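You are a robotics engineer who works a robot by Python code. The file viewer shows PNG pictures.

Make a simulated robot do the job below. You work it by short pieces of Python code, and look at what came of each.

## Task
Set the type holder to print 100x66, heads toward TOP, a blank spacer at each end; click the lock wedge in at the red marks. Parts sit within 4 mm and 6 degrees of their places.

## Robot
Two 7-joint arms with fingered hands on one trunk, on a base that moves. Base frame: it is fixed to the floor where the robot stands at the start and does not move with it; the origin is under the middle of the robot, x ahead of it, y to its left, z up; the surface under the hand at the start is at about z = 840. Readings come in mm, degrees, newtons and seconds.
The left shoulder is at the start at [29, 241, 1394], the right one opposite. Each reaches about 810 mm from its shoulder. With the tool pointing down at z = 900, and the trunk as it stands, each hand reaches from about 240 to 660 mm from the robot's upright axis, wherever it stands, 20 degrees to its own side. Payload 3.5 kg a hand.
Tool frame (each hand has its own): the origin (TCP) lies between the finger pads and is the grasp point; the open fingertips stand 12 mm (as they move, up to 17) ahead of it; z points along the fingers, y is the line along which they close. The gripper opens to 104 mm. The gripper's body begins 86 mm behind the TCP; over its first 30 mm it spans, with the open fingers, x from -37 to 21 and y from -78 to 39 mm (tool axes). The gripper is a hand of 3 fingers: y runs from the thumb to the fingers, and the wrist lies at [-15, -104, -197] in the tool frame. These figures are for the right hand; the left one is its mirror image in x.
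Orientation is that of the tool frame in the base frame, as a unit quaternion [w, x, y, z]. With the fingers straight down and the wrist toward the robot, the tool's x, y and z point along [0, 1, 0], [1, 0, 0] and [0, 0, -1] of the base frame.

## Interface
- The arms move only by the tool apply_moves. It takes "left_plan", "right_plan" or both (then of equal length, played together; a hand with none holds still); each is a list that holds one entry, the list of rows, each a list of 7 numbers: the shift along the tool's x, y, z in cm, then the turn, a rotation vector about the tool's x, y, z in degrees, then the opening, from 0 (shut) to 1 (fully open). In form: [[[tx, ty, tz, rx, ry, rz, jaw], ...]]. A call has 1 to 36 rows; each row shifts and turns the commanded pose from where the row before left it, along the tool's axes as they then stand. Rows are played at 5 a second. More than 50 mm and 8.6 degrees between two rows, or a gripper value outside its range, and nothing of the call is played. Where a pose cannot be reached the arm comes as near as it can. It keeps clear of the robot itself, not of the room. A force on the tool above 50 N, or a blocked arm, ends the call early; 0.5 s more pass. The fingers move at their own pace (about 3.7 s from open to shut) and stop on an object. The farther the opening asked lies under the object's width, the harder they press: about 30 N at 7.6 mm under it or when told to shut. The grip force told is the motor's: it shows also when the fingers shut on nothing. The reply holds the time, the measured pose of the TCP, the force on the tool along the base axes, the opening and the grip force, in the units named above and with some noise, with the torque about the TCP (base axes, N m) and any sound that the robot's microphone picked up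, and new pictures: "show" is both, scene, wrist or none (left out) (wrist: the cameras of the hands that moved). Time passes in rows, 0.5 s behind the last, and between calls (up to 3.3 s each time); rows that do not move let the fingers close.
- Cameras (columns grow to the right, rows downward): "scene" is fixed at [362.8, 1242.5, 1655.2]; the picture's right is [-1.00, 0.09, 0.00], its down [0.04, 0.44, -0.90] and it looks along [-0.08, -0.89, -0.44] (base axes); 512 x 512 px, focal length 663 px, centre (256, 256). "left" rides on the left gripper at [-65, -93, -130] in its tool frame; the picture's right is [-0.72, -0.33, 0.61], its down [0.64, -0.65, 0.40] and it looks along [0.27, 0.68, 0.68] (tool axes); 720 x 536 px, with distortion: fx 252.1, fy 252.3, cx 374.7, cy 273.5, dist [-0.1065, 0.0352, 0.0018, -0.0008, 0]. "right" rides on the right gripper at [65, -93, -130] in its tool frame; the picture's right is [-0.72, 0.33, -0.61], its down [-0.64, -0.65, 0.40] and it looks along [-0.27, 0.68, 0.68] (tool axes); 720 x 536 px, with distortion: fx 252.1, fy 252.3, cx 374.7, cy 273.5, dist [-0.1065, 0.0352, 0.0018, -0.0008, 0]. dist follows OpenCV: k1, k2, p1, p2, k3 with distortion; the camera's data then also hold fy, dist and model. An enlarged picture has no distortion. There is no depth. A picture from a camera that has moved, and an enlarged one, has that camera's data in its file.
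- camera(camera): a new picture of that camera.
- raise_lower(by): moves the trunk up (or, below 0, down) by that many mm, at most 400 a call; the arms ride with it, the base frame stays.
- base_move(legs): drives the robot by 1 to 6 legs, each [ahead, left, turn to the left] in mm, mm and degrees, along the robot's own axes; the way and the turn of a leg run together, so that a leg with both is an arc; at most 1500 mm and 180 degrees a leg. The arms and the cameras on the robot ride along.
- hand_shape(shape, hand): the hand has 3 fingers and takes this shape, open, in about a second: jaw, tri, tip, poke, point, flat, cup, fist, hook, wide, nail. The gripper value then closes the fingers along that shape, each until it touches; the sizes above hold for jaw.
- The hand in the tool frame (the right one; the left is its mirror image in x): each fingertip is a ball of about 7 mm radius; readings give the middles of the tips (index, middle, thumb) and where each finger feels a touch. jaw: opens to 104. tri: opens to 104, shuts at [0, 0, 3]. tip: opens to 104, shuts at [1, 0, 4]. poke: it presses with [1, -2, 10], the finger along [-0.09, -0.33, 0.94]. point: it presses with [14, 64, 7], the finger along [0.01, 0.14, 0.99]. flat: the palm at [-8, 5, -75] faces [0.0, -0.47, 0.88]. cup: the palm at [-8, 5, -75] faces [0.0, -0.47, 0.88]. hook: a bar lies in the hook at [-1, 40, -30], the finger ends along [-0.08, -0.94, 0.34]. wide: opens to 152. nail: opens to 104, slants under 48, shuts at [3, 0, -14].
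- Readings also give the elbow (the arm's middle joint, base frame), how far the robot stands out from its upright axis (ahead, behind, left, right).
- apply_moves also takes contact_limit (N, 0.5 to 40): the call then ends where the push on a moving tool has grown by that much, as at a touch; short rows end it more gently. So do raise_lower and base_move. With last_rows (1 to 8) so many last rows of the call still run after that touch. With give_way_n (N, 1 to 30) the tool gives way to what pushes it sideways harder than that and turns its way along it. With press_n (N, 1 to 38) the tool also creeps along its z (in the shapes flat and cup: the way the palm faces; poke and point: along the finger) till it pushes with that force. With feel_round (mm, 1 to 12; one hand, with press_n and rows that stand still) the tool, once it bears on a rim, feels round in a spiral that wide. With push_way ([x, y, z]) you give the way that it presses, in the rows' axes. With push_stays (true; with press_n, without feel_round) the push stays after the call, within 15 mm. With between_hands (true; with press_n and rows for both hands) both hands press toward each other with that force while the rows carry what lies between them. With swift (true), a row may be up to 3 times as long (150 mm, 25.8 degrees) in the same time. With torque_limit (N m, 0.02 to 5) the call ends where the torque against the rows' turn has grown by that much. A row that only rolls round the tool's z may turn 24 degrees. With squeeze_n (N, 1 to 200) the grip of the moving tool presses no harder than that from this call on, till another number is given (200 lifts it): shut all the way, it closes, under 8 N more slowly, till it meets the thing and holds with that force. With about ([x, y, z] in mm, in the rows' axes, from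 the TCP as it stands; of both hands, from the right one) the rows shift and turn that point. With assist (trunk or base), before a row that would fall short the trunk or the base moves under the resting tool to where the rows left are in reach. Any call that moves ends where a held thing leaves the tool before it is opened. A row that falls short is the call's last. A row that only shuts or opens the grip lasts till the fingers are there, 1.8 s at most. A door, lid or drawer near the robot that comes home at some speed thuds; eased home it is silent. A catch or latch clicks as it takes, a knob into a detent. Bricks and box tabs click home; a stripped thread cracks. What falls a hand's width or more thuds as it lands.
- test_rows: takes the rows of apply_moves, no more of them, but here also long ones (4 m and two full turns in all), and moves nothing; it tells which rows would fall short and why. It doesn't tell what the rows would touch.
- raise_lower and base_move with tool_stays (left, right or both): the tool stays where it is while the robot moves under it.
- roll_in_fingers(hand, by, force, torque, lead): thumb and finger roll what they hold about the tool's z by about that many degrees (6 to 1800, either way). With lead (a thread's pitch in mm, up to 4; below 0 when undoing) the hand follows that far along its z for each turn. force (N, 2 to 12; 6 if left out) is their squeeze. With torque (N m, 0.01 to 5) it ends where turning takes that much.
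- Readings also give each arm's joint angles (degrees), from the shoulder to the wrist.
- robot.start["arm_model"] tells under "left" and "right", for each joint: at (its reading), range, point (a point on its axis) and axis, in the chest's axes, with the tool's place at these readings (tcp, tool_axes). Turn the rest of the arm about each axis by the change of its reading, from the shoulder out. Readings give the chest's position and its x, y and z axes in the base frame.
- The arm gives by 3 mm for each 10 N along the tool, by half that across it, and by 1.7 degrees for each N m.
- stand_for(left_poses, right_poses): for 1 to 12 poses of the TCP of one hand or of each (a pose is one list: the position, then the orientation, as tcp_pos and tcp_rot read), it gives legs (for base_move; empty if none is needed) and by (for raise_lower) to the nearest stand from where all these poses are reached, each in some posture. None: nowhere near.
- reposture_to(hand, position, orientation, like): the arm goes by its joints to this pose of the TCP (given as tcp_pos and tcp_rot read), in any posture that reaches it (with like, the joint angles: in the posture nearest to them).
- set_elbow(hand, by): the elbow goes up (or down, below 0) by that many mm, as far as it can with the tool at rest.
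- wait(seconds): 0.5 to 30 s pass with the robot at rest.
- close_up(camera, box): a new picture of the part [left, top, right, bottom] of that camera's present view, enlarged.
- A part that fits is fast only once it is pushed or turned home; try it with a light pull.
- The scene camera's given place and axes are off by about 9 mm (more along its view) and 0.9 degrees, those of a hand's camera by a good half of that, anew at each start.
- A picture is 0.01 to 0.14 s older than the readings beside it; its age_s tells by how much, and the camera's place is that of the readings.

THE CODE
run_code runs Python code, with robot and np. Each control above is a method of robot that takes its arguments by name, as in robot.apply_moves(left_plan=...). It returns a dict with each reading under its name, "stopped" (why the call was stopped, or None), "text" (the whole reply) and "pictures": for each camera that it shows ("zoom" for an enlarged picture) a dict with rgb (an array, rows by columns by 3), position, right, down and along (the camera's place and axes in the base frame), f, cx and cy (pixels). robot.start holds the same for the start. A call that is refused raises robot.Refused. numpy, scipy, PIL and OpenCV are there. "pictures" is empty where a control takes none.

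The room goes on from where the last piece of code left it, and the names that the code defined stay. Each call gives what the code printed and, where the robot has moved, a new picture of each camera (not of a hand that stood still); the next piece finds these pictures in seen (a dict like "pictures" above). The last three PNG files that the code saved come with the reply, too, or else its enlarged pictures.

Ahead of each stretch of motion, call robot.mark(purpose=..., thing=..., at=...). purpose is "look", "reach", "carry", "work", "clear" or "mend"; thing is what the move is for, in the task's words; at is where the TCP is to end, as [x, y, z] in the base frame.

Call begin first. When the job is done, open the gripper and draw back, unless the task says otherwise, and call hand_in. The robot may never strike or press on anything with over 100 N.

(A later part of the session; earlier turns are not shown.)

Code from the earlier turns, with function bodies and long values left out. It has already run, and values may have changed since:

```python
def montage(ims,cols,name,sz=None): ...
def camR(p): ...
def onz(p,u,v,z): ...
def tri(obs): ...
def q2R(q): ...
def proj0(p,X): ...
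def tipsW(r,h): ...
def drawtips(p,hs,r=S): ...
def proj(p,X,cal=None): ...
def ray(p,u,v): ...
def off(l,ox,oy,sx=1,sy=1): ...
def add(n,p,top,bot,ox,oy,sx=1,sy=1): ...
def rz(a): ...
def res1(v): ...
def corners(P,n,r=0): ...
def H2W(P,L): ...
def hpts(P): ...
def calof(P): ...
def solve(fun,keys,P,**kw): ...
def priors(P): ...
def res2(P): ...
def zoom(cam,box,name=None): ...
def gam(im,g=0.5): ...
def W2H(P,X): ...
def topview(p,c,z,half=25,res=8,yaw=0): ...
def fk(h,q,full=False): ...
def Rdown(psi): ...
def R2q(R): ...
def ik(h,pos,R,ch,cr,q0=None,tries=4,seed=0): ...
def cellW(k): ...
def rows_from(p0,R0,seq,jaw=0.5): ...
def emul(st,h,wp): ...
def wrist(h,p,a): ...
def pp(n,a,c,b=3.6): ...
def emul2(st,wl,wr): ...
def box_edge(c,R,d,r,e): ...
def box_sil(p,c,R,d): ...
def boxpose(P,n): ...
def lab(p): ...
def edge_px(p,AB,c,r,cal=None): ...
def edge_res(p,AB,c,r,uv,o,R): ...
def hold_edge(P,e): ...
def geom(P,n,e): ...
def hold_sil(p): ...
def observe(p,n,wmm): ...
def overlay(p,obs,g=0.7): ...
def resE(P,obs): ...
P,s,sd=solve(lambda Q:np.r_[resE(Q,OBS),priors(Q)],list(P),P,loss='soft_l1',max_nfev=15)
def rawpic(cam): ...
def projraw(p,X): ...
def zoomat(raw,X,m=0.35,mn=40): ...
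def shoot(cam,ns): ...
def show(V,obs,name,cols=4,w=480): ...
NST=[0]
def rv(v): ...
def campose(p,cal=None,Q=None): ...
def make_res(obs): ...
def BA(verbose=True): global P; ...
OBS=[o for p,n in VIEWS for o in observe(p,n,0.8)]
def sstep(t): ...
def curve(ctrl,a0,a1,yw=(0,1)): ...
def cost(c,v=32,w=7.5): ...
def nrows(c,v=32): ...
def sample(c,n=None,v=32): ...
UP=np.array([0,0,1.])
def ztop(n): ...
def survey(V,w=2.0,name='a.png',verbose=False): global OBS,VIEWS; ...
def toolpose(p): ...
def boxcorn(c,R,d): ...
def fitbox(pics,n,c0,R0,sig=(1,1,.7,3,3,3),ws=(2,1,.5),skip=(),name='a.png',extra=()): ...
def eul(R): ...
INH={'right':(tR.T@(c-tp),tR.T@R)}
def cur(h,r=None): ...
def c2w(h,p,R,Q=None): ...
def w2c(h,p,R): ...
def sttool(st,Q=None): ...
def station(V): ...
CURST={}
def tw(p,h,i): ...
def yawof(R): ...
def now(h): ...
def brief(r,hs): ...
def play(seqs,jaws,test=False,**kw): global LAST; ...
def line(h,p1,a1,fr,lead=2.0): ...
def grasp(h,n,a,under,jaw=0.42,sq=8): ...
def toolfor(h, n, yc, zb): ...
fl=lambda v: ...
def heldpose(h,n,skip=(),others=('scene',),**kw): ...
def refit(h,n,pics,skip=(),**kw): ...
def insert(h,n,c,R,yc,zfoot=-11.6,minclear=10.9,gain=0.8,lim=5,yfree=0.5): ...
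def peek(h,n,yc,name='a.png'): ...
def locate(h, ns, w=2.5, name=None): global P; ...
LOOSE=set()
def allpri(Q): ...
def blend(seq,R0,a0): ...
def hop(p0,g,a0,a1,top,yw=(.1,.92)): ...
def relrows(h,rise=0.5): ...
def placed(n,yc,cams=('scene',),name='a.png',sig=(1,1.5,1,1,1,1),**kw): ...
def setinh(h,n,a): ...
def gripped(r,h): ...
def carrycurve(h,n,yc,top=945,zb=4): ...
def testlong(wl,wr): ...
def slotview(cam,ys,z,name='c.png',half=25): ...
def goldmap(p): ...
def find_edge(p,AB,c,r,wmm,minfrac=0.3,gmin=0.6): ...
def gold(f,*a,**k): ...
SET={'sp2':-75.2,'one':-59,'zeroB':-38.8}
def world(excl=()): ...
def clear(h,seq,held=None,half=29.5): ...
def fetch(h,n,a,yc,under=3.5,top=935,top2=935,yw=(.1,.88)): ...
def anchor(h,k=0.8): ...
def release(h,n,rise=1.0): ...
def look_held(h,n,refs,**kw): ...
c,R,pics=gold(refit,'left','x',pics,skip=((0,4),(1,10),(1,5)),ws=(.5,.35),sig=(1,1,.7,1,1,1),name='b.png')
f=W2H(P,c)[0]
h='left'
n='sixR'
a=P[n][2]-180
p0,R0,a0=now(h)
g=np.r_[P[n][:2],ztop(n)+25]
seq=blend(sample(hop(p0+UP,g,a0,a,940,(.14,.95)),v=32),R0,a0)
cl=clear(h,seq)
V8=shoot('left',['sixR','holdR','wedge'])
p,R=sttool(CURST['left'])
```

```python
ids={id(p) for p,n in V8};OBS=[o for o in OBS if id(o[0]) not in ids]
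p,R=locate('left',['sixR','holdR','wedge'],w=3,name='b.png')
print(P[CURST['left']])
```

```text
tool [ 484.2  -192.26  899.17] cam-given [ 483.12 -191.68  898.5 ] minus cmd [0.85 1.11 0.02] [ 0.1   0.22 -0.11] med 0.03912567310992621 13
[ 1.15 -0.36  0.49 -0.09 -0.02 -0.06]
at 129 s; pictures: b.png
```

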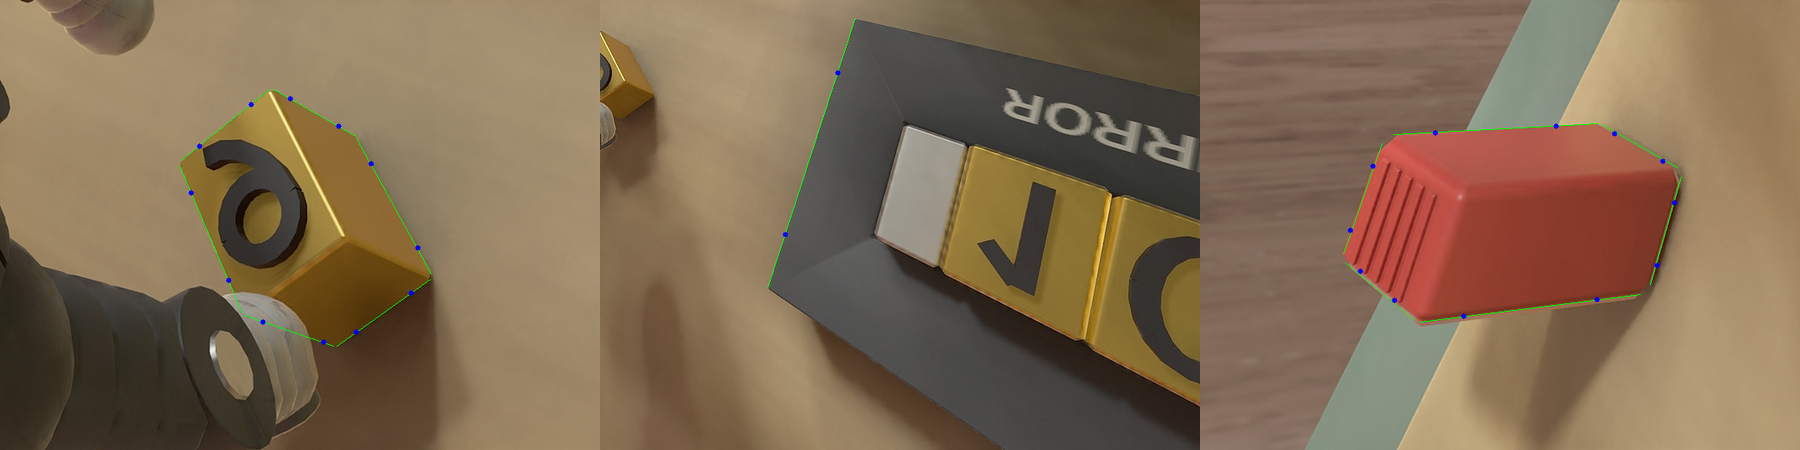

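```python
anchor('left',.6);TIPMID=np.array([0,-0.3,3.2])
r=grasp('left','sixR',a,3.3)
if gripped(r,'left'):
    setinh('left','sixR',a)
    p0,R0,a0=now('left');g,a1=toolfor('left','sixR',21.5+4.5,4)
    m=lambda f,z:np.r_[(p0*(1-f)+g*f)[:2],z]
    cL=curve([p0,p0+UP*45,m(.15,950),m(.75,952),m(1,950),g+UP*22,g],a0,a1,(.08,.85));seq=sample(cL,v=30)
    if clear('left',seq,'sixR')>3:
        robot.mark(purpose='carry',thing='type 6',at=fl(g-UP*15))
        r=play({'left':seq},{'left':0})
        if r: 
            INH['left'][0][2]-=0.4
            c,R,pics=look_held('left','sixR',['holdL','holdR','five','sp1'])
```

```text
t 131.9 stopped: None
   left_tcp_pos: [483.0, -193.0, 874.7]
   left_wrist_force: [-0.5, -0.9, -0.8]
   left_mean force: [-0.31, -0.1, 0.05]
   left_moment: [0.0, -0.05, 0.01]
   left_opening: 20.9
   left_gripper_force: 8.3
   left_fingertips: [[0.0, 15.7, 4.3], [8.0, -3.7, -53.4], [-0.5, -23.0, 3.2]]
   left_touch: [[0.4, 10.5, 3.8], -, [-0.3, -16.5, 3.1]]
   left_joint angles: [55.6, -4.7, -80.5, 58.6, 86.2, -63.7, -68.8]
   left_elbow: [408.6, 119.8, 1134.8]
  * left joints allow a turn about the tool's z of: [30.0, -110.0]
  * chest position: [150.5, -66.9, 1313.8]
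   left yaw -121.21 tilt [-0.19  0.17] read-cmd [-0.21  0.54  0.69]
clearance {'hold': 4.0, 'x': 4.9}
t 136.9 stopped: None
   left_tcp_pos: [462.7, 15.3, 905.5]
   left_wrist_force: [-0.1, 0.5, -2.0]
   left_moment: [0.0, -0.03, -0.01]
   left_opening: 21.6
   left_gripper_force: 8.2
   left_fingertips: [[-0.6, 16.4, 3.6], [7.5, -2.3, -59.3], [-0.3, -21.8, 2.6]]
   left_touch: [[-0.1, 12.3, 3.6], -, [-1.5, -15.2, 3.0]]
   left_joint angles: [28.5, 28.7, -72.6, 125.1, -3.5, -96.4, 77.3]
   left_elbow: [295.3, 293.4, 1064.6]
  * left joints allow a turn about the tool's z of: [280.0, -40.0]
  * chest position: [150.7, -66.9, 1313.7]
   left yaw 3.49 tilt [-0.24 -0.09] read-cmd [-1.64 -0.44 -0.19]
tool [462.5   15.18 904.86] cam-given [463.13  14.41 904.52] minus cmd [-1.84 -0.56 -0.83] [ 0.02  0.23 -0.14] med 0.0639771164532878 22
fit sixR dv [-1.61 -0.4  -0.19  0.05  0.72 -0.01] sd [0.04 0.08 0.08 0.48 0.22 0.35] res [(0, 1, 0.09), (0, 2, 0.06), (0, 7, 0.05), (0, 8, 0.11), (1, 0, 0.07), (1, 2, 0.02), (1, 7, 0.01), (1, 9, 0.13)]
in hand [-0.4  -1.31 12.23] [ 0.05  0.72 -0.01] was [ 0.    0.3  12.04]
holder frame: centre [-3.43 25.16 16.34] foot [-3.64 25.18  3.6 ] rot [ 0.09  0.95 -0.15]
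at 137 s; pictures: scene, left, a.png
```

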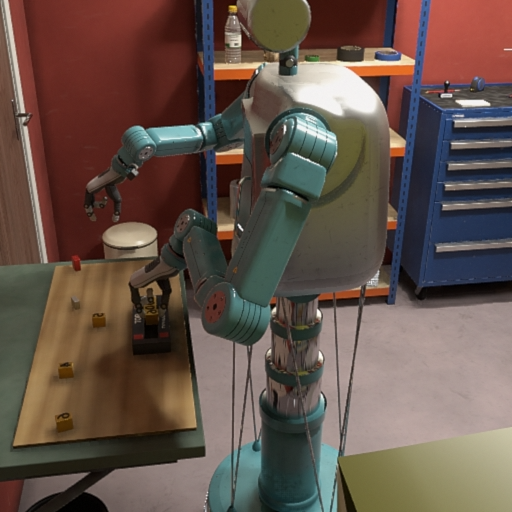

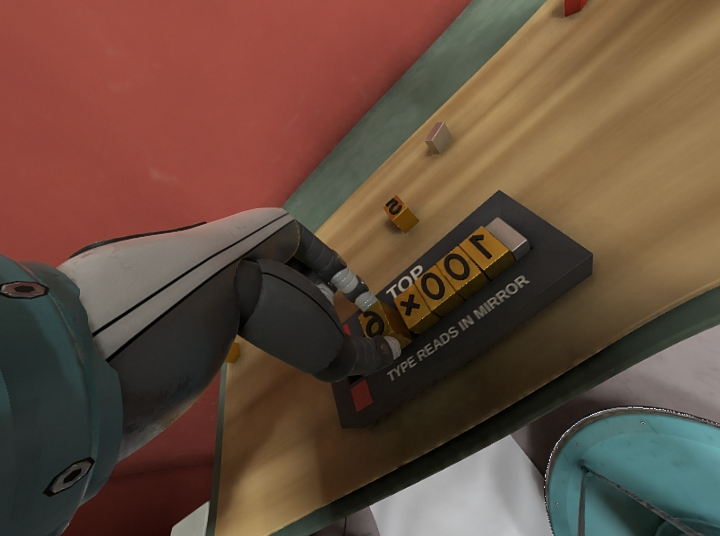

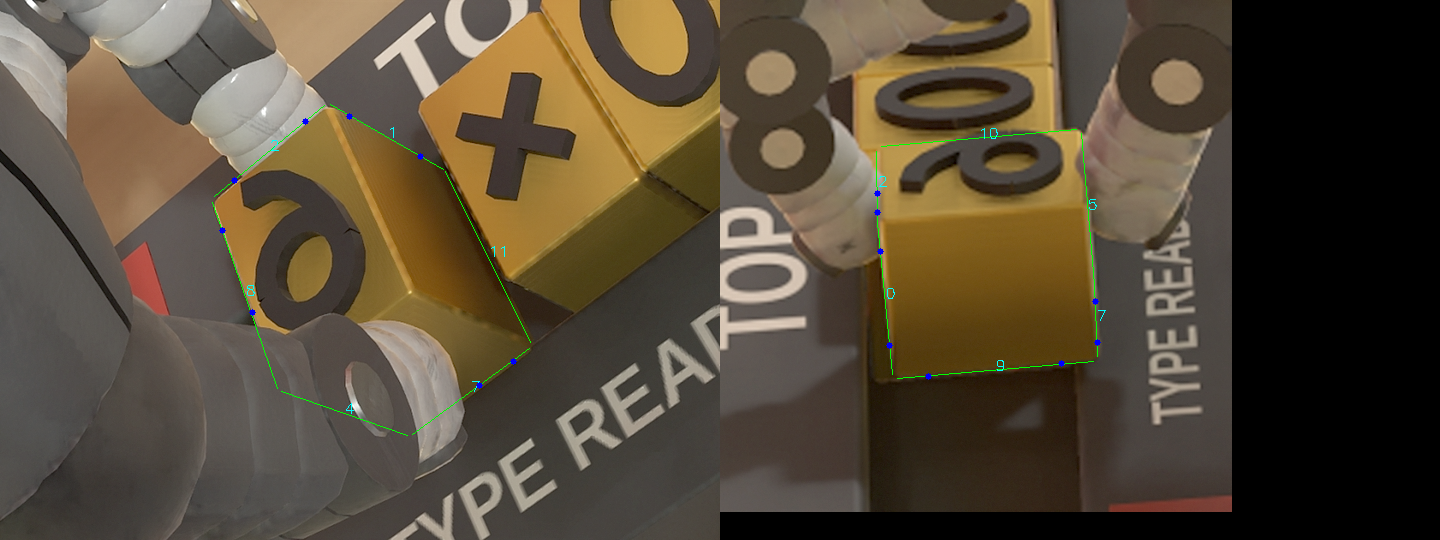

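```python
r=insert('left','sixR',c,R,21.5,minclear=13.4,yfree=1.5)
locate('left',['holdL','holdR','five','sp1'])
slotview('left',[15],[13.9])
_=peek('left','sixR',21.5)
```

```text
foot to -11.558568224025612 tcp [467.86  12.32 890.57]
t 138.7 stopped: None
   left_tcp_pos: [467.8, 11.8, 889.5]
   left_wrist_force: [0.9, 1.4, 0.1]
   left_moment: [0.02, 0.02, 0.0]
   left_opening: 21.3
   left_gripper_force: 8.5
   left_fingertips: [[-0.6, 16.4, 3.6], [7.5, -2.3, -59.3], [-0.3, -21.8, 2.6]]
   left_touch: [[-0.2, 12.3, 3.9], -, [-1.4, -16.4, 2.7]]
   left_joint angles: [27.6, 28.0, -73.4, 121.8, -5.7, -93.6, 78.2]
   left_elbow: [291.2, 292.2, 1060.9]
  * left joints allow a turn about the tool's z of: [280.0, -50.0]
  * chest position: [150.6, -66.8, 1313.7]
   left yaw 3.81 tilt [ 0.57 -0.06] read-cmd [-0.06 -0.52 -1.07]
tool [466.59  11.59 890.07] cam-given [467.29  10.87 888.77] minus cmd [-1.26 -0.73 -0.5 ] [-0.07  0.17  0.02] med 0.07023122897117483 19
at 139 s; pictures: scene, left, c.png, a.png
```

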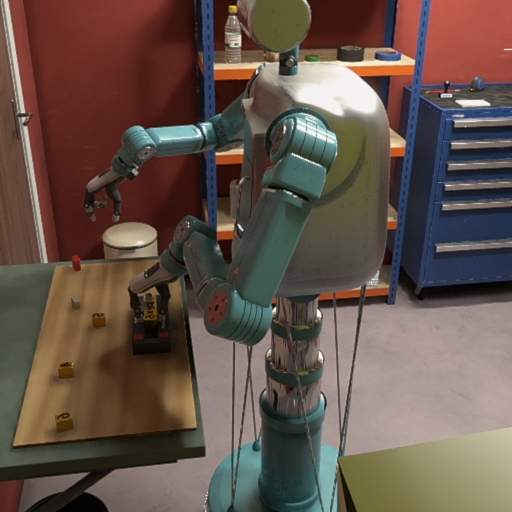

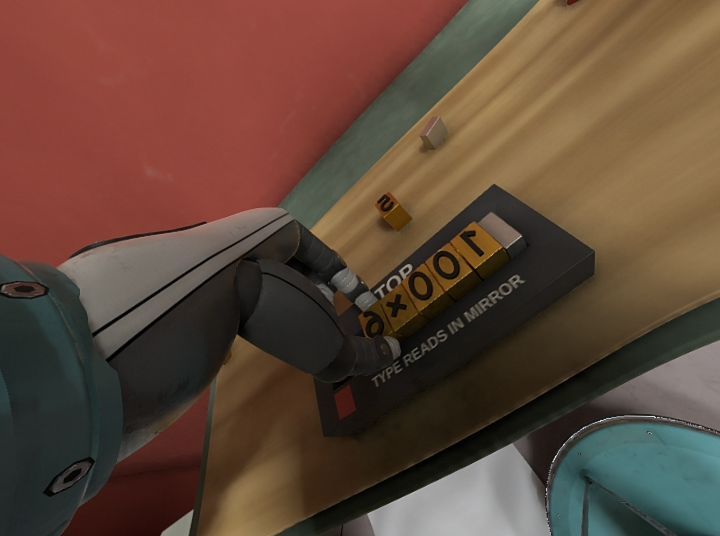

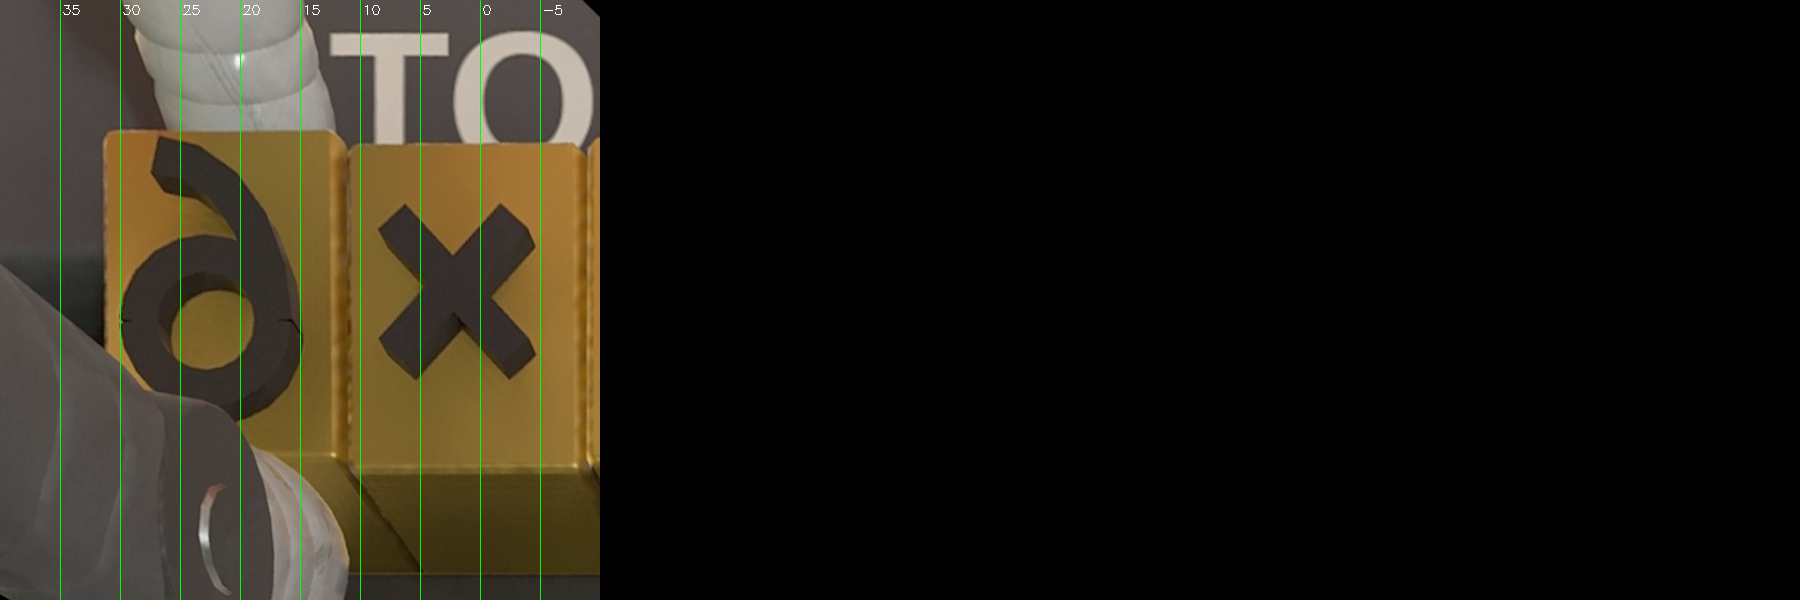

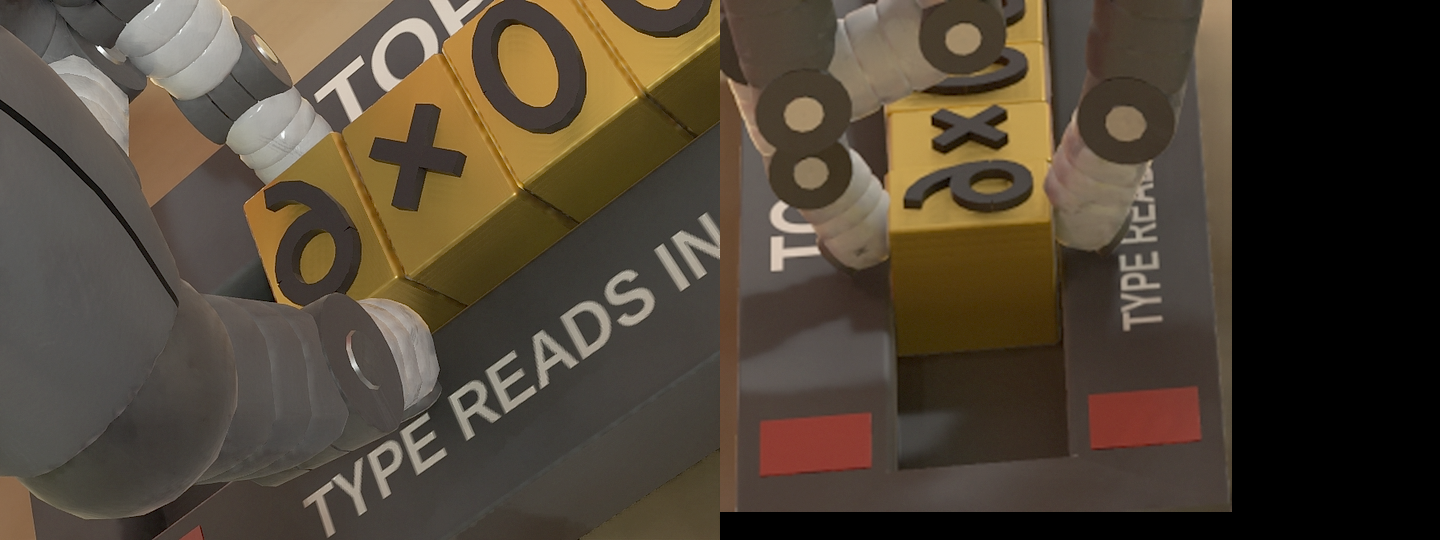

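```python
SET['sixR']=21.4;anchor('left',.8)
r=release('left','sixR',0.5)
h='left';n='sixL';a=P[n][2]
p0,R0,a0=now(h);g=np.r_[P[n][:2],ztop(n)-3.4]-Rdown(a)@TIPMID
seq=blend(sample(hop(p0,g,a0,a,932,(.1,.88)),v=34),R0,a0)
if clear(h,seq)>0.5:
    robot.mark(purpose='reach',thing='type 6',at=fl(g))
    r=play({h:seq+[seq[-1]]*2},{h:[.42]*len(seq)+[0,0]},squeeze_n=8)
    if gripped(r,h):
        setinh(h,n,a);ft=np.array(r[h+'_fingertips']);INH[h][0][1]=(ft[0,1]+ft[2,1])/2*.6+.6
        cL,g=carrycurve(h,n,41.5+3.5,top=932)
        pr,Rr_,ar=now('right');gr=np.r_[P['sp1'][:2],ztop('sp1')+24]
        cR=curve([pr,pr*.6+gr*.4+UP*20,gr+UP*45,gr],ar,P['sp1'][2],(0,.92))
        k=max(nrows(cL,30),nrows(cR));sL=sample(cL,k,30);sR=sample(cR,k)
        if clear(h,sL,n)>2 and clear('right',sR)>5:
            robot.mark(purpose='carry',thing='type 6',at=fl(g-UP*15))
            r=play({'left':sL,'right':sR},{'left':0,'right':.42})
            if r:
                INH['left'][0][2]-=0.3
                c,R,pics=look_held('left','sixL',['holdL','holdR','five','sp1'])
```

```text
t 140.3 stopped: None
   left_tcp_pos: [467.7, 11.5, 889.5]
   left_wrist_force: [-0.3, -0.5, 0.3]
   left_moment: [-0.01, 0.0, 0.05]
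   left_opening: 44.8
   left_gripper_force: 0.1
   left_fingertips: [[-0.3, 29.2, 5.0], [9.5, -3.8, -47.4], [0.0, -30.2, 3.3]]
   left_joint angles: [27.6, 28.0, -73.4, 121.9, -5.7, -93.6, 78.2]
   left_elbow: [290.9, 288.0, 1062.5]
  * left joints allow a turn about the tool's z of: [280.0, -50.0]
  * chest position: [150.5, -66.9, 1313.7]
   left yaw 3.81 tilt [ 0.57 -0.06] read-cmd [ 0.85 -0.23 -1.17]
clearance {'hold': 2.6, 'sixR': 6.4, 'x': 10.3, 'sixL': 8.4}
t 145.5 stopped: None
   left_tcp_pos: [605.9, 306.8, 874.7]
   left_wrist_force: [0.2, 0.3, 0.1]
   left_mean force: [-0.25, -0.08, 0.25]
   left_moment: [0.0, -0.03, 0.02]
   left_opening: 25.3
   left_gripper_force: 8.0
   left_fingertips: [[-0.4, 19.4, 3.3], [9.1, -3.1, -55.6], [-0.1, -19.6, 2.6]]
   left_touch: [[-0.6, 14.7, 3.6], -, [0.4, -14.3, 3.0]]
   left_joint angles: [30.0, 57.5, -52.5, 97.4, 22.6, -55.0, 66.2]
   left_elbow: [265.9, 414.2, 1159.5]
  * left joints allow a turn about the tool's z of: [30.0, -130.0]
  * chest position: [150.4, -67.0, 1314.1]
   left yaw 17.57 tilt [0.07 0.09] read-cmd [0.23 0.45 0.79]
offset at +12: [ 3.35  5.49 12.06] -8.881784197001252e-16  at lift 30: [-3.68 -6.99 30.33]
clearance {'hold': 4.0, 'sixR': 4.0, 'x': 24.0}
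clearance {'sp1': 18.8}
t 148.9 stopped: None
   left_tcp_pos: [464.4, 35.5, 907.2]
   left_wrist_force: [0.4, -0.5, -1.4]
   left_moment: [0.04, -0.01, 0.03]
   left_opening: 25.2
   left_gripper_force: 8.0
   left_fingertips: [[-0.4, 19.4, 3.3], [9.2, -3.9, -58.5], [-0.1, -19.6, 2.6]]
   left_touch: [[0.6, 14.8, 4.5], -, [0.3, -11.7, 3.5]]
   left_joint angles: [27.5, 32.3, -71.4, 127.0, -3.3, -94.9, 77.1]
   left_elbow: [290.9, 312.6, 1070.9]
   right_tcp_pos: [647.4, -117.8, 894.5]
   right_wrist_force: [0.1, 0.1, -1.1]
   right_moment: [0.04, -0.01, 0.02]
   right_opening: 40.4
   right_gripper_force: 0.0
   right_fingertips: [[0.0, 28.7, 4.1], [-9.6, -4.1, -46.6], [-0.3, -29.7, 3.7]]
   right_joint angles: [51.4, -9.5, -60.2, 51.4, 1.8, -102.0, 111.3]
   right_elbow: [397.4, -232.7, 1124.6]
  * left joints allow a turn about the tool's z of: [170.0, -50.0]
  * right joints allow a turn about the tool's z of: [20.0, -170.0]
  * chest position: [150.6, -66.9, 1313.9]
   left yaw 3.89 tilt [0.16 0.17] read-cmd [1.61 0.81 1.61]
   right yaw -63.54 tilt [ 0.28 -0.17] read-cmd [ 0.15 -0.47  0.51]
tool [463.35  34.5  905.84] cam-given [463.02  34.82 905.45] minus cmd [ 0.56 -0.19  0.26] [ 0.18 -0.18  0.19] med 0.06177680062927279 23
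fit sixL dv [ 0.85 -0.16 -0.97 -0.3   1.29 -0.32] sd [0.06 0.08 0.09 0.5  0.36 0.44] res [(0, 1, 0.03), (0, 2, 0.31), (0, 7, 0.03), (0, 8, 0.17), (1, 0, 0.36), (1, 2, 0.42), (1, 7, 0.13), (1, 9, 0.26)]
in hand [-0.16  1.15 13.01] [-0.3   1.29 -0.32] was [-0.    0.3  12.04]
holder frame: centre [ 1.2  44.66 16.53] foot [ 0.96 44.63  3.79] rot [-0.13  1.1  -0.13]
at 149 s; pictures: scene, right, left, a.png
```

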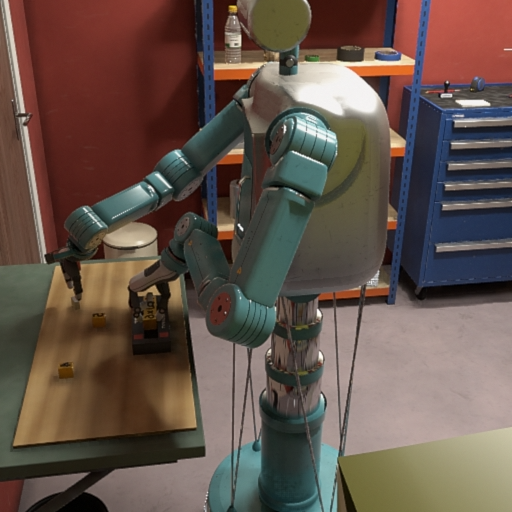

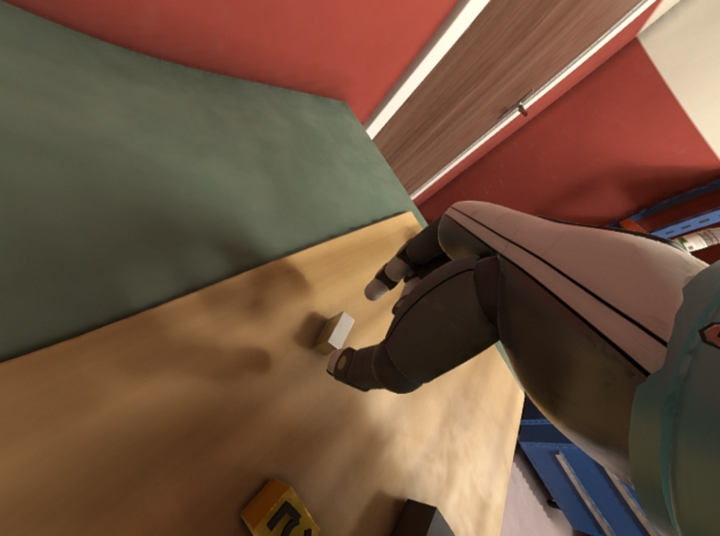

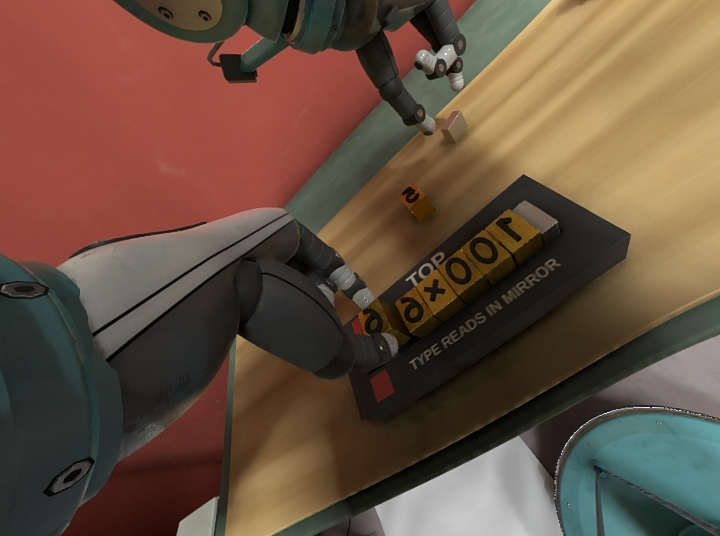

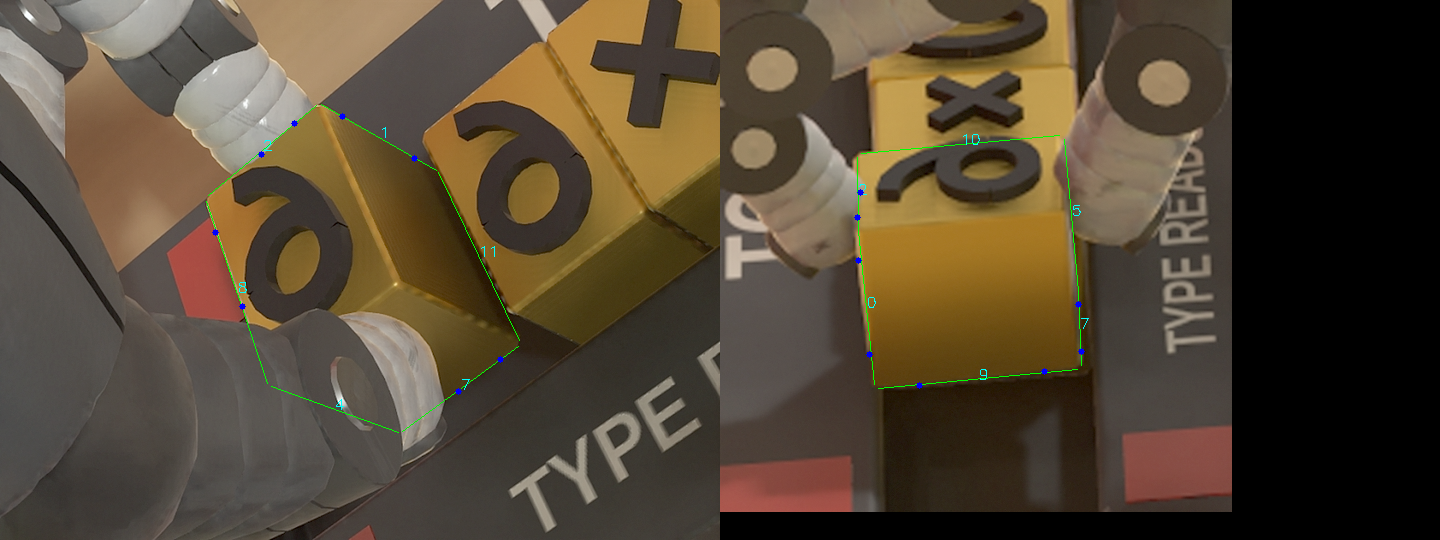

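```python
r=insert('left','sixL',c,R,41.4,minclear=13.4,yfree=1.5)
locate('left',['holdL','holdR','five','sp1'])
slotview('left',[35,-10,-55],[13.9,13.5,13.5])
_=peek('left','sixL',41.4)
locate('right',['sp1','five'],name='b.png')
```

```text
foot to -11.6 tcp [461.66  31.33 890.17]
t 150.7 stopped: None
   left_tcp_pos: [463.1, 31.9, 891.7]
   left_wrist_force: [0.1, 0.2, -1.7]
   left_moment: [0.02, -0.01, 0.0]
   left_opening: 25.2
   left_gripper_force: 8.0
   left_fingertips: [[-0.4, 19.4, 3.3], [9.2, -3.9, -58.5], [-0.1, -19.6, 2.6]]
   left_touch: [[-0.3, 14.8, 4.6], -, [0.3, -13.5, 3.2]]
   left_joint angles: [26.1, 32.0, -72.6, 124.6, -6.1, -92.3, 78.2]
   left_elbow: [281.4, 308.8, 1066.8]
  * left joints allow a turn about the tool's z of: [170.0, -50.0]
  * chest position: [150.5, -66.9, 1314.0]
   left yaw 3.97 tilt [1.05 0.12] read-cmd [1.44 0.57 1.53]
tool [461.82  31.46 890.38] cam-given [462.41  31.3  889.99] minus cmd [0.16 0.14 0.21] [-0.11 -0.07  0.07] med 0.07581756888703862 24
tool [ 646.33 -117.74  894.85] cam-given [ 646.69 -118.24  895.03] minus cmd [-0.92 -0.41  0.86] [-0.19 -0.19 -0.22] med 0.060366072682385974 10
at 151 s; pictures: scene, left, c.png, a.png, b.png
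```

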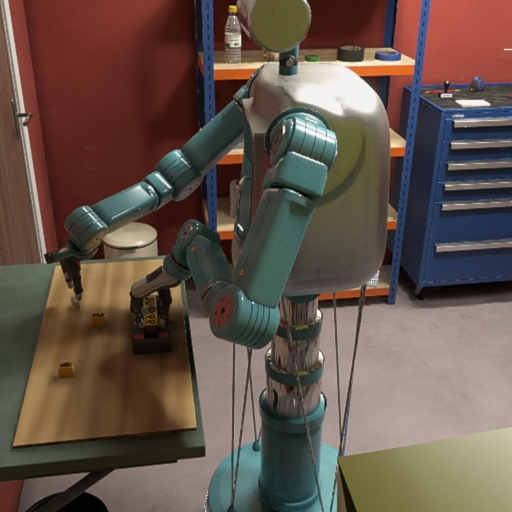

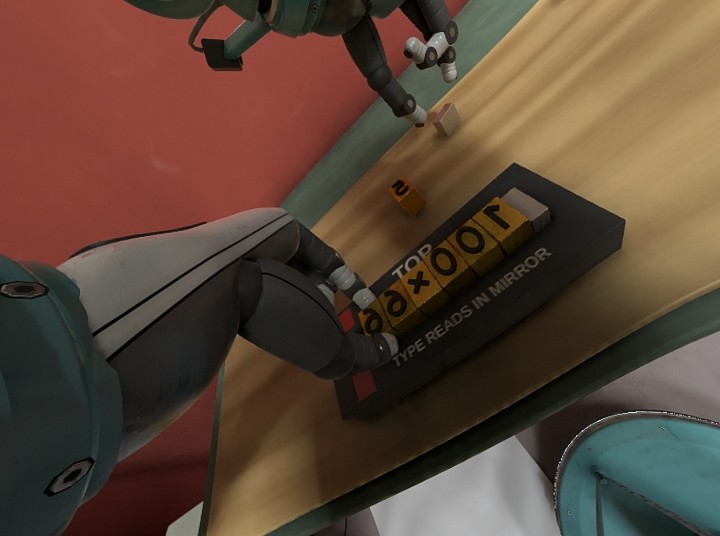

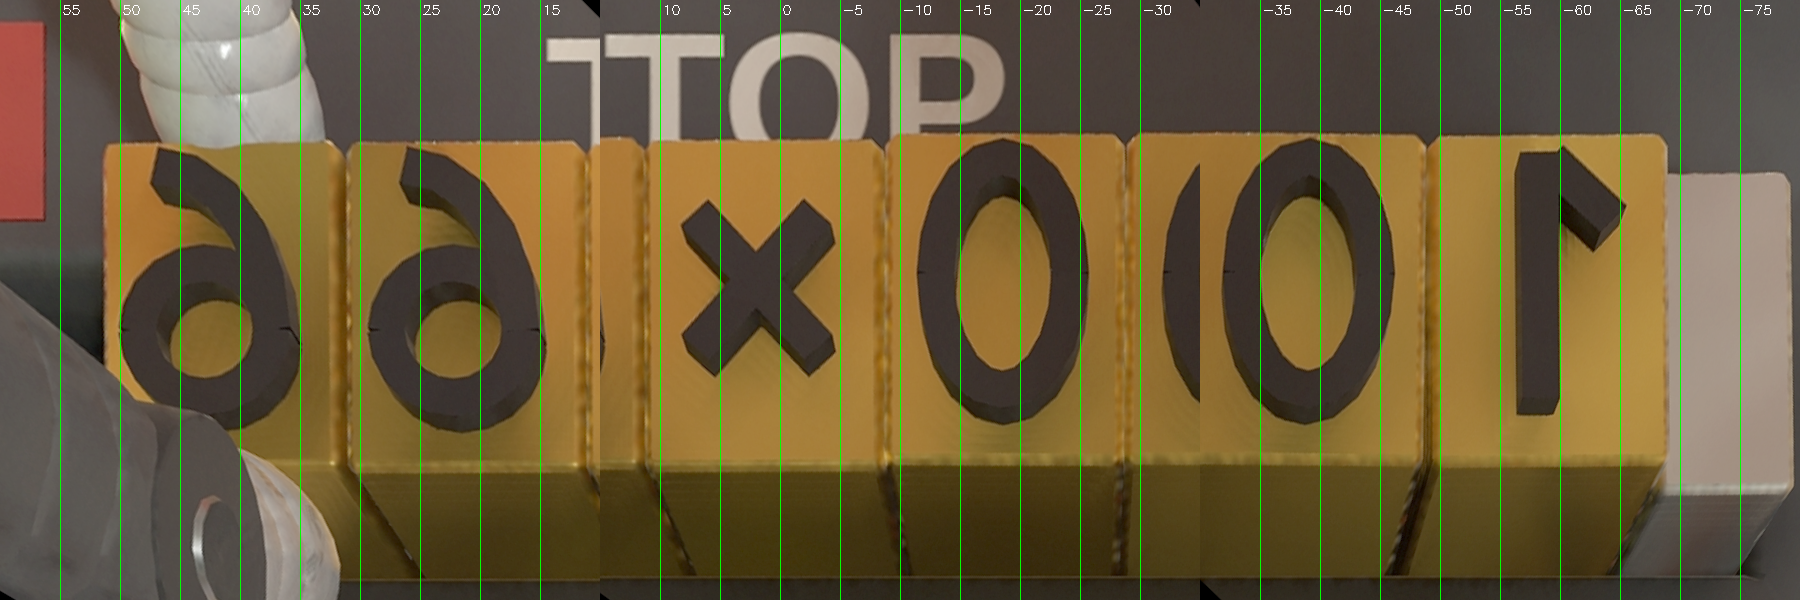

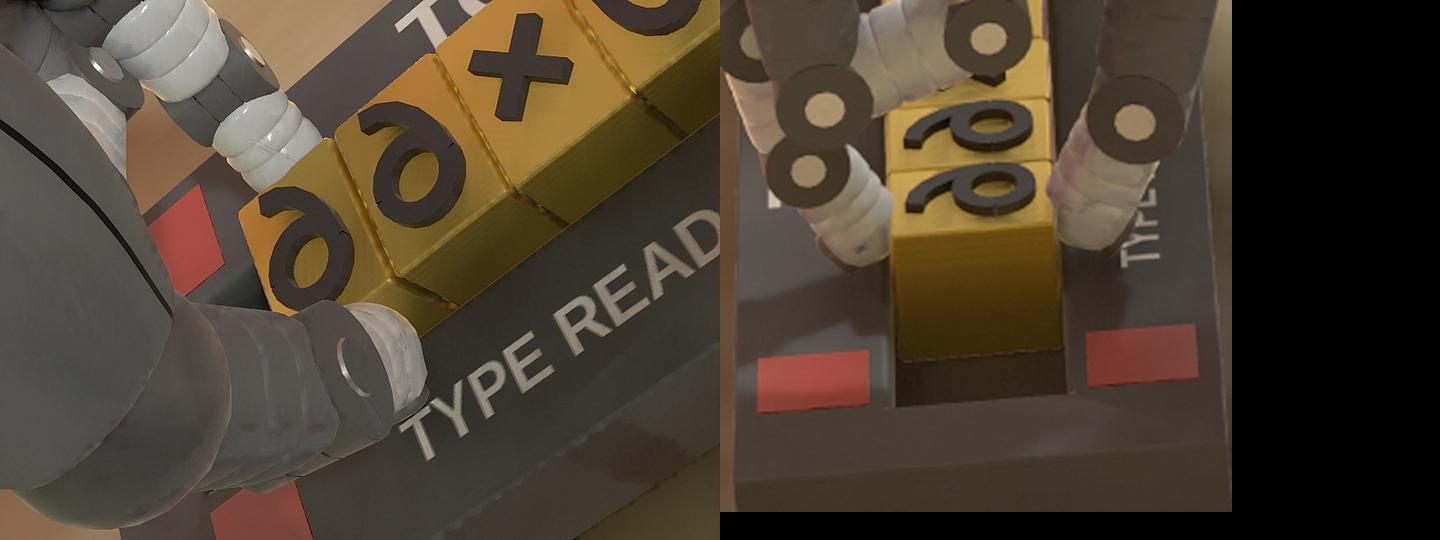

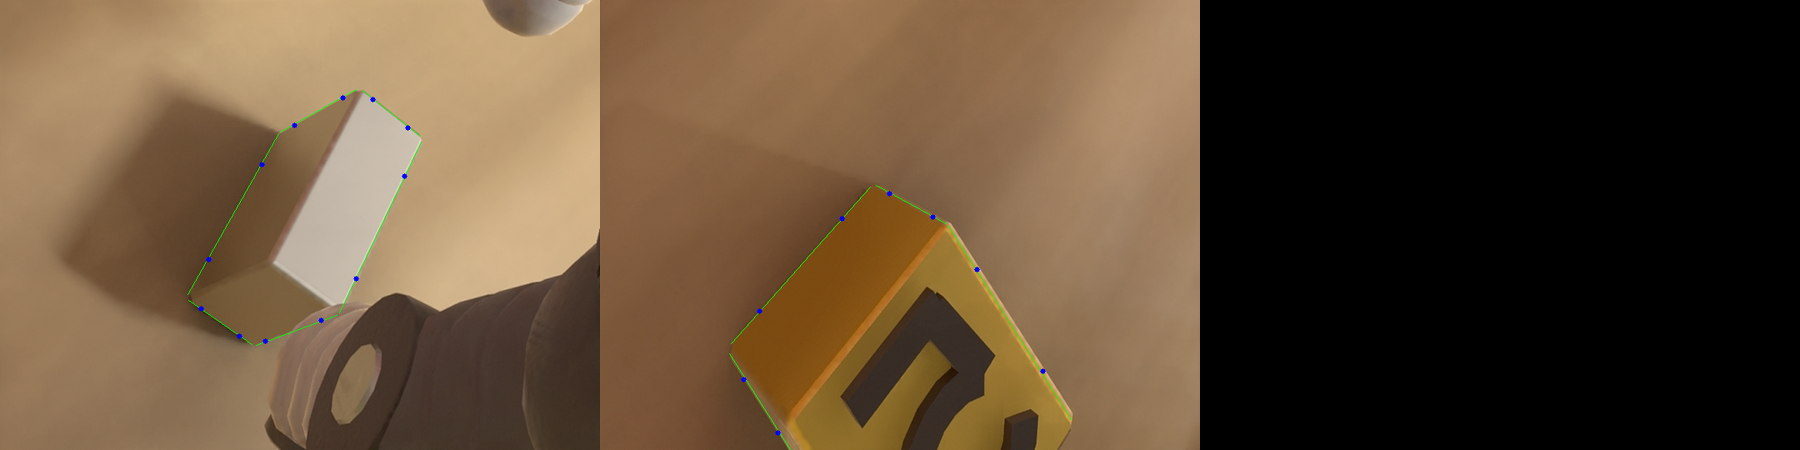

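```python
SET['sixL']=41.3;anchor('right',.6)
r=release('left','sixL',0.5)
PL=np.array([550,270,990.]);p0,R0,a0=now('left')
sL=blend(sample(curve([p0,p0+UP*50,p0*.7+PL*.3+UP*45,PL],a0,-30,(.15,1))),R0,a0);k=len(sL);clear('left',sL)
a=P['sp1'][2];g=np.r_[P['sp1'][:2],ztop('sp1')-3.2]-Rdown(a)@TIPMID
sR=line('right',g,a,[.15,.45,.75,.93,1]);jr=[.42]*5+[0]*(k-5);sR+=[sR[-1]]*(k-5)
robot.mark(purpose='reach',thing='blank spacer',at=fl(g))
r=play({'right':sR,'left':sL},{'right':jr,'left':.42},squeeze_n=8)
if gripped(r,'right'):
    h='right';n='sp1';setinh(h,n,a);ft=np.array(r[h+'_fingertips']);INH[h][0][1]=(ft[0,1]+ft[2,1])/2*.6+.6
    p0,R0,a0=now(h);g,a1=toolfor(h,n,57.7+4.5,4)
    m=lambda f,z:np.r_[(p0*(1-f)+g*f)[:2],z]
    seq=sample(curve([p0,p0+UP*45,m(.15,940),m(.75,942),m(1,940),g+UP*20,g],a0,a1,(.08,.85)),v=30)
    if clear(h,seq,n)>3:
        robot.mark(purpose='carry',thing='blank spacer',at=fl(g-UP*12))
        r=play({h:seq},{h:0})
```

```text
t 152.4 stopped: None
   left_tcp_pos: [463.1, 31.9, 891.7]
   left_wrist_force: [0.6, -0.3, -0.6]
   left_moment: [0.05, 0.0, 0.01]
   left_opening: 43.4
   left_gripper_force: 0.1
   left_fingertips: [[0.0, 28.4, 4.2], [9.5, -4.6, -47.6], [-0.2, -30.5, 3.2]]
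   left_joint angles: [26.0, 32.0, -72.6, 124.6, -6.1, -92.2, 78.2]
   left_elbow: [281.4, 308.8, 1066.8]
  * left joints allow a turn about the tool's z of: [170.0, -50.0]
  * chest position: [150.4, -66.9, 1314.0]
   left yaw 3.97 tilt [1.05 0.12] read-cmd [1.44 0.57 1.03]
clearance {'hold': 2.3, 'sixR': 10.5, 'sixL': 6.9}
t 155.5 stopped: None
   left_tcp_pos: [550.1, 271.7, 993.4]
   left_wrist_force: [0.0, 0.4, -1.2]
   left_moment: [-0.01, -0.01, 0.01]
   left_opening: 43.6
   left_gripper_force: 0.0
   left_fingertips: [[0.0, 28.4, 4.2], [9.1, -4.0, -47.2], [-0.2, -30.5, 3.2]]
   left_joint angles: [40.3, 79.5, -56.3, 114.7, 69.9, -39.9, 6.6]
   left_elbow: [228.3, 466.2, 1260.9]
   right_tcp_pos: [648.9, -117.6, 870.4]
   right_wrist_force: [0.6, -1.0, 0.5]
   right_moment: [0.0, -0.02, 0.04]
   right_opening: 20.1
   right_gripper_force: 8.6
   right_fingertips: [[0.3, 15.7, 4.0], [-7.6, -2.7, -56.9], [-0.7, -20.7, 2.7]]
   right_touch: [[-0.4, 11.0, 3.4], -, [-0.7, -15.3, 2.6]]
   right_joint angles: [54.2, -10.4, -68.6, 43.8, 10.3, -96.2, 116.3]
   right_elbow: [404.7, -229.1, 1139.1]
  * left joints allow a turn about the tool's z of: [180.0, -150.0]
  * right joints allow a turn about the tool's z of: [10.0, -110.0]
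  * chest position: [150.5, -67.0, 1313.9]
   right yaw -64.12 tilt [ 0.16 -0.2 ] read-cmd [ 1.51 -0.    0.41]
   left yaw -30.00 tilt [0.2  0.11] read-cmd [0.1 1.7 3.4]
clearance {'hold': 4.0, 'sixL': 5.1}
t 159.0 stopped: None
   right_tcp_pos: [464.6, 53.7, 903.1]
   right_wrist_force: [-0.3, -0.6, -0.1]
   right_moment: [0.01, 0.02, -0.01]
   right_opening: 20.1
   right_gripper_force: 8.0
   right_fingertips: [[0.3, 15.7, 4.0], [-8.0, -2.6, -57.7], [-0.7, -20.7, 2.7]]
   right_touch: [[-0.1, 12.6, 4.9], -, [-0.4, -15.7, 2.7]]
   right_joint angles: [48.7, -5.9, -93.3, 92.4, 8.7, -95.5, 91.9]
   right_elbow: [380.3, -249.6, 1102.9]
  * right joints allow a turn about the tool's z of: [20.0, -90.0]
  * chest position: [150.7, -67.0, 1313.6]
   right yaw 3.56 tilt [-0.01  0.16] read-cmd [1.46 1.76 1.43]
at 159 s; pictures: scene, right, left
```

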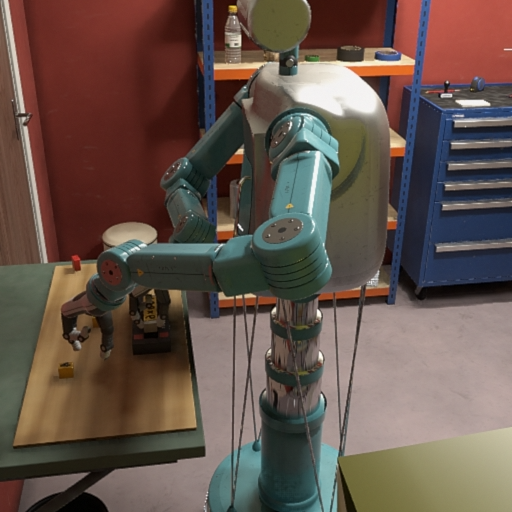

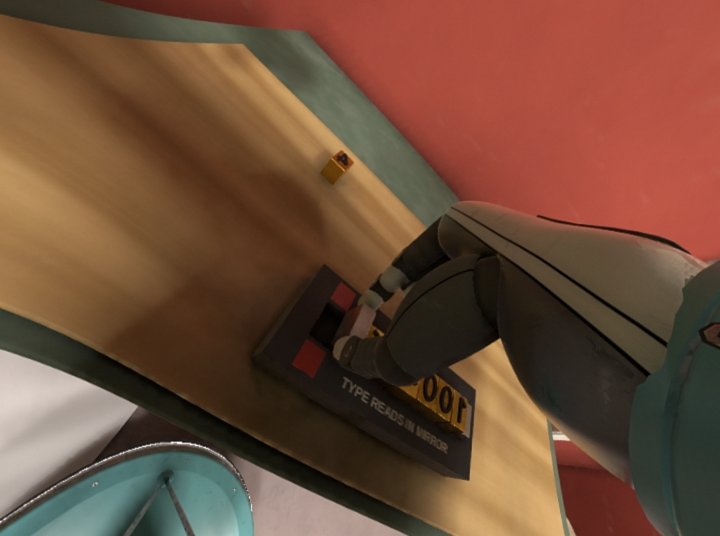

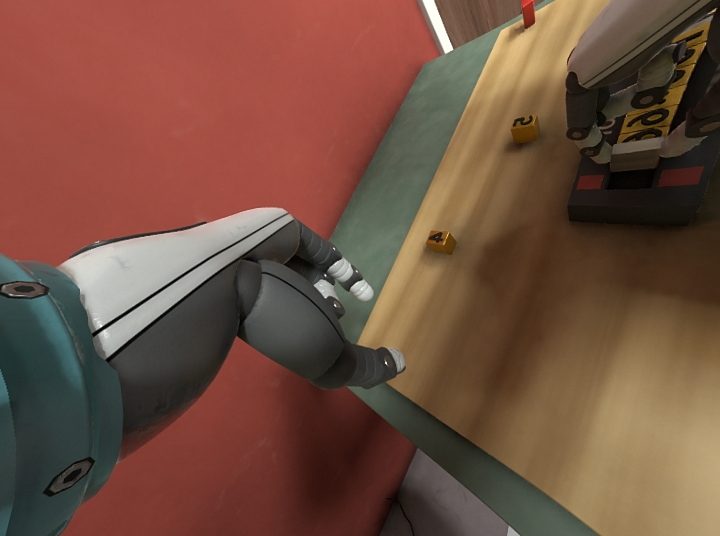

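```python
locate('left',['holdL','five','four'],w=3)
locate('right',['holdL','holdR','four'],name='b.png')
c,R,pics=heldpose('right','sp1',others=('scene','left'),skip=((0,5),),ws=(1.3,.7,.35),sig=(1,1,.7,1.5,1.5,1.5))
```

```text
tool [550.19 271.08 990.75] cam-given [550.5  271.32 990.12] minus cmd [0.19 1.08 0.75] [ 0.14 -0.27  0.03] med 0.04049285939520325 22
tool [463.85  52.56 902.92] cam-given [464.14  52.23 902.19] minus cmd [0.7  0.62 1.25] [ 0.15 -0.05 -0.16] med 0.042862292804624086 17
fit sp1 dv [-0.59 -1.3   0.42  0.31 -1.09  1.52] sd [0.05 0.1  0.11 0.48 0.36 0.42] res [(0, 0, 0.14), (0, 2, 0.1), (0, 7, 0.21), (0, 9, 0.24), (0, 10, 0.03), (1, 1, 0.31), (1, 3, 0.28), (1, 4, 0.28), (1, 6, 0.34), (1, 9, 0.27), (1, 10, 0.34), (2, 0, 0.15), (2, 2, 0.3), (2, 4, 0.28), (2, 6, 0.14), (2, 9, 0.09), (2, 10, 0.13)]
in hand [-1.3  -1.49 10.27] [ 0.31 -1.09  1.52] was [-0.   -0.9  10.68]
holder frame: centre [ 0.16 61.51 16.35] foot [ 0.37 61.6   5.67] rot [ 0.45 -1.14  1.36]
at 159 s; pictures: b.png, a.png
```

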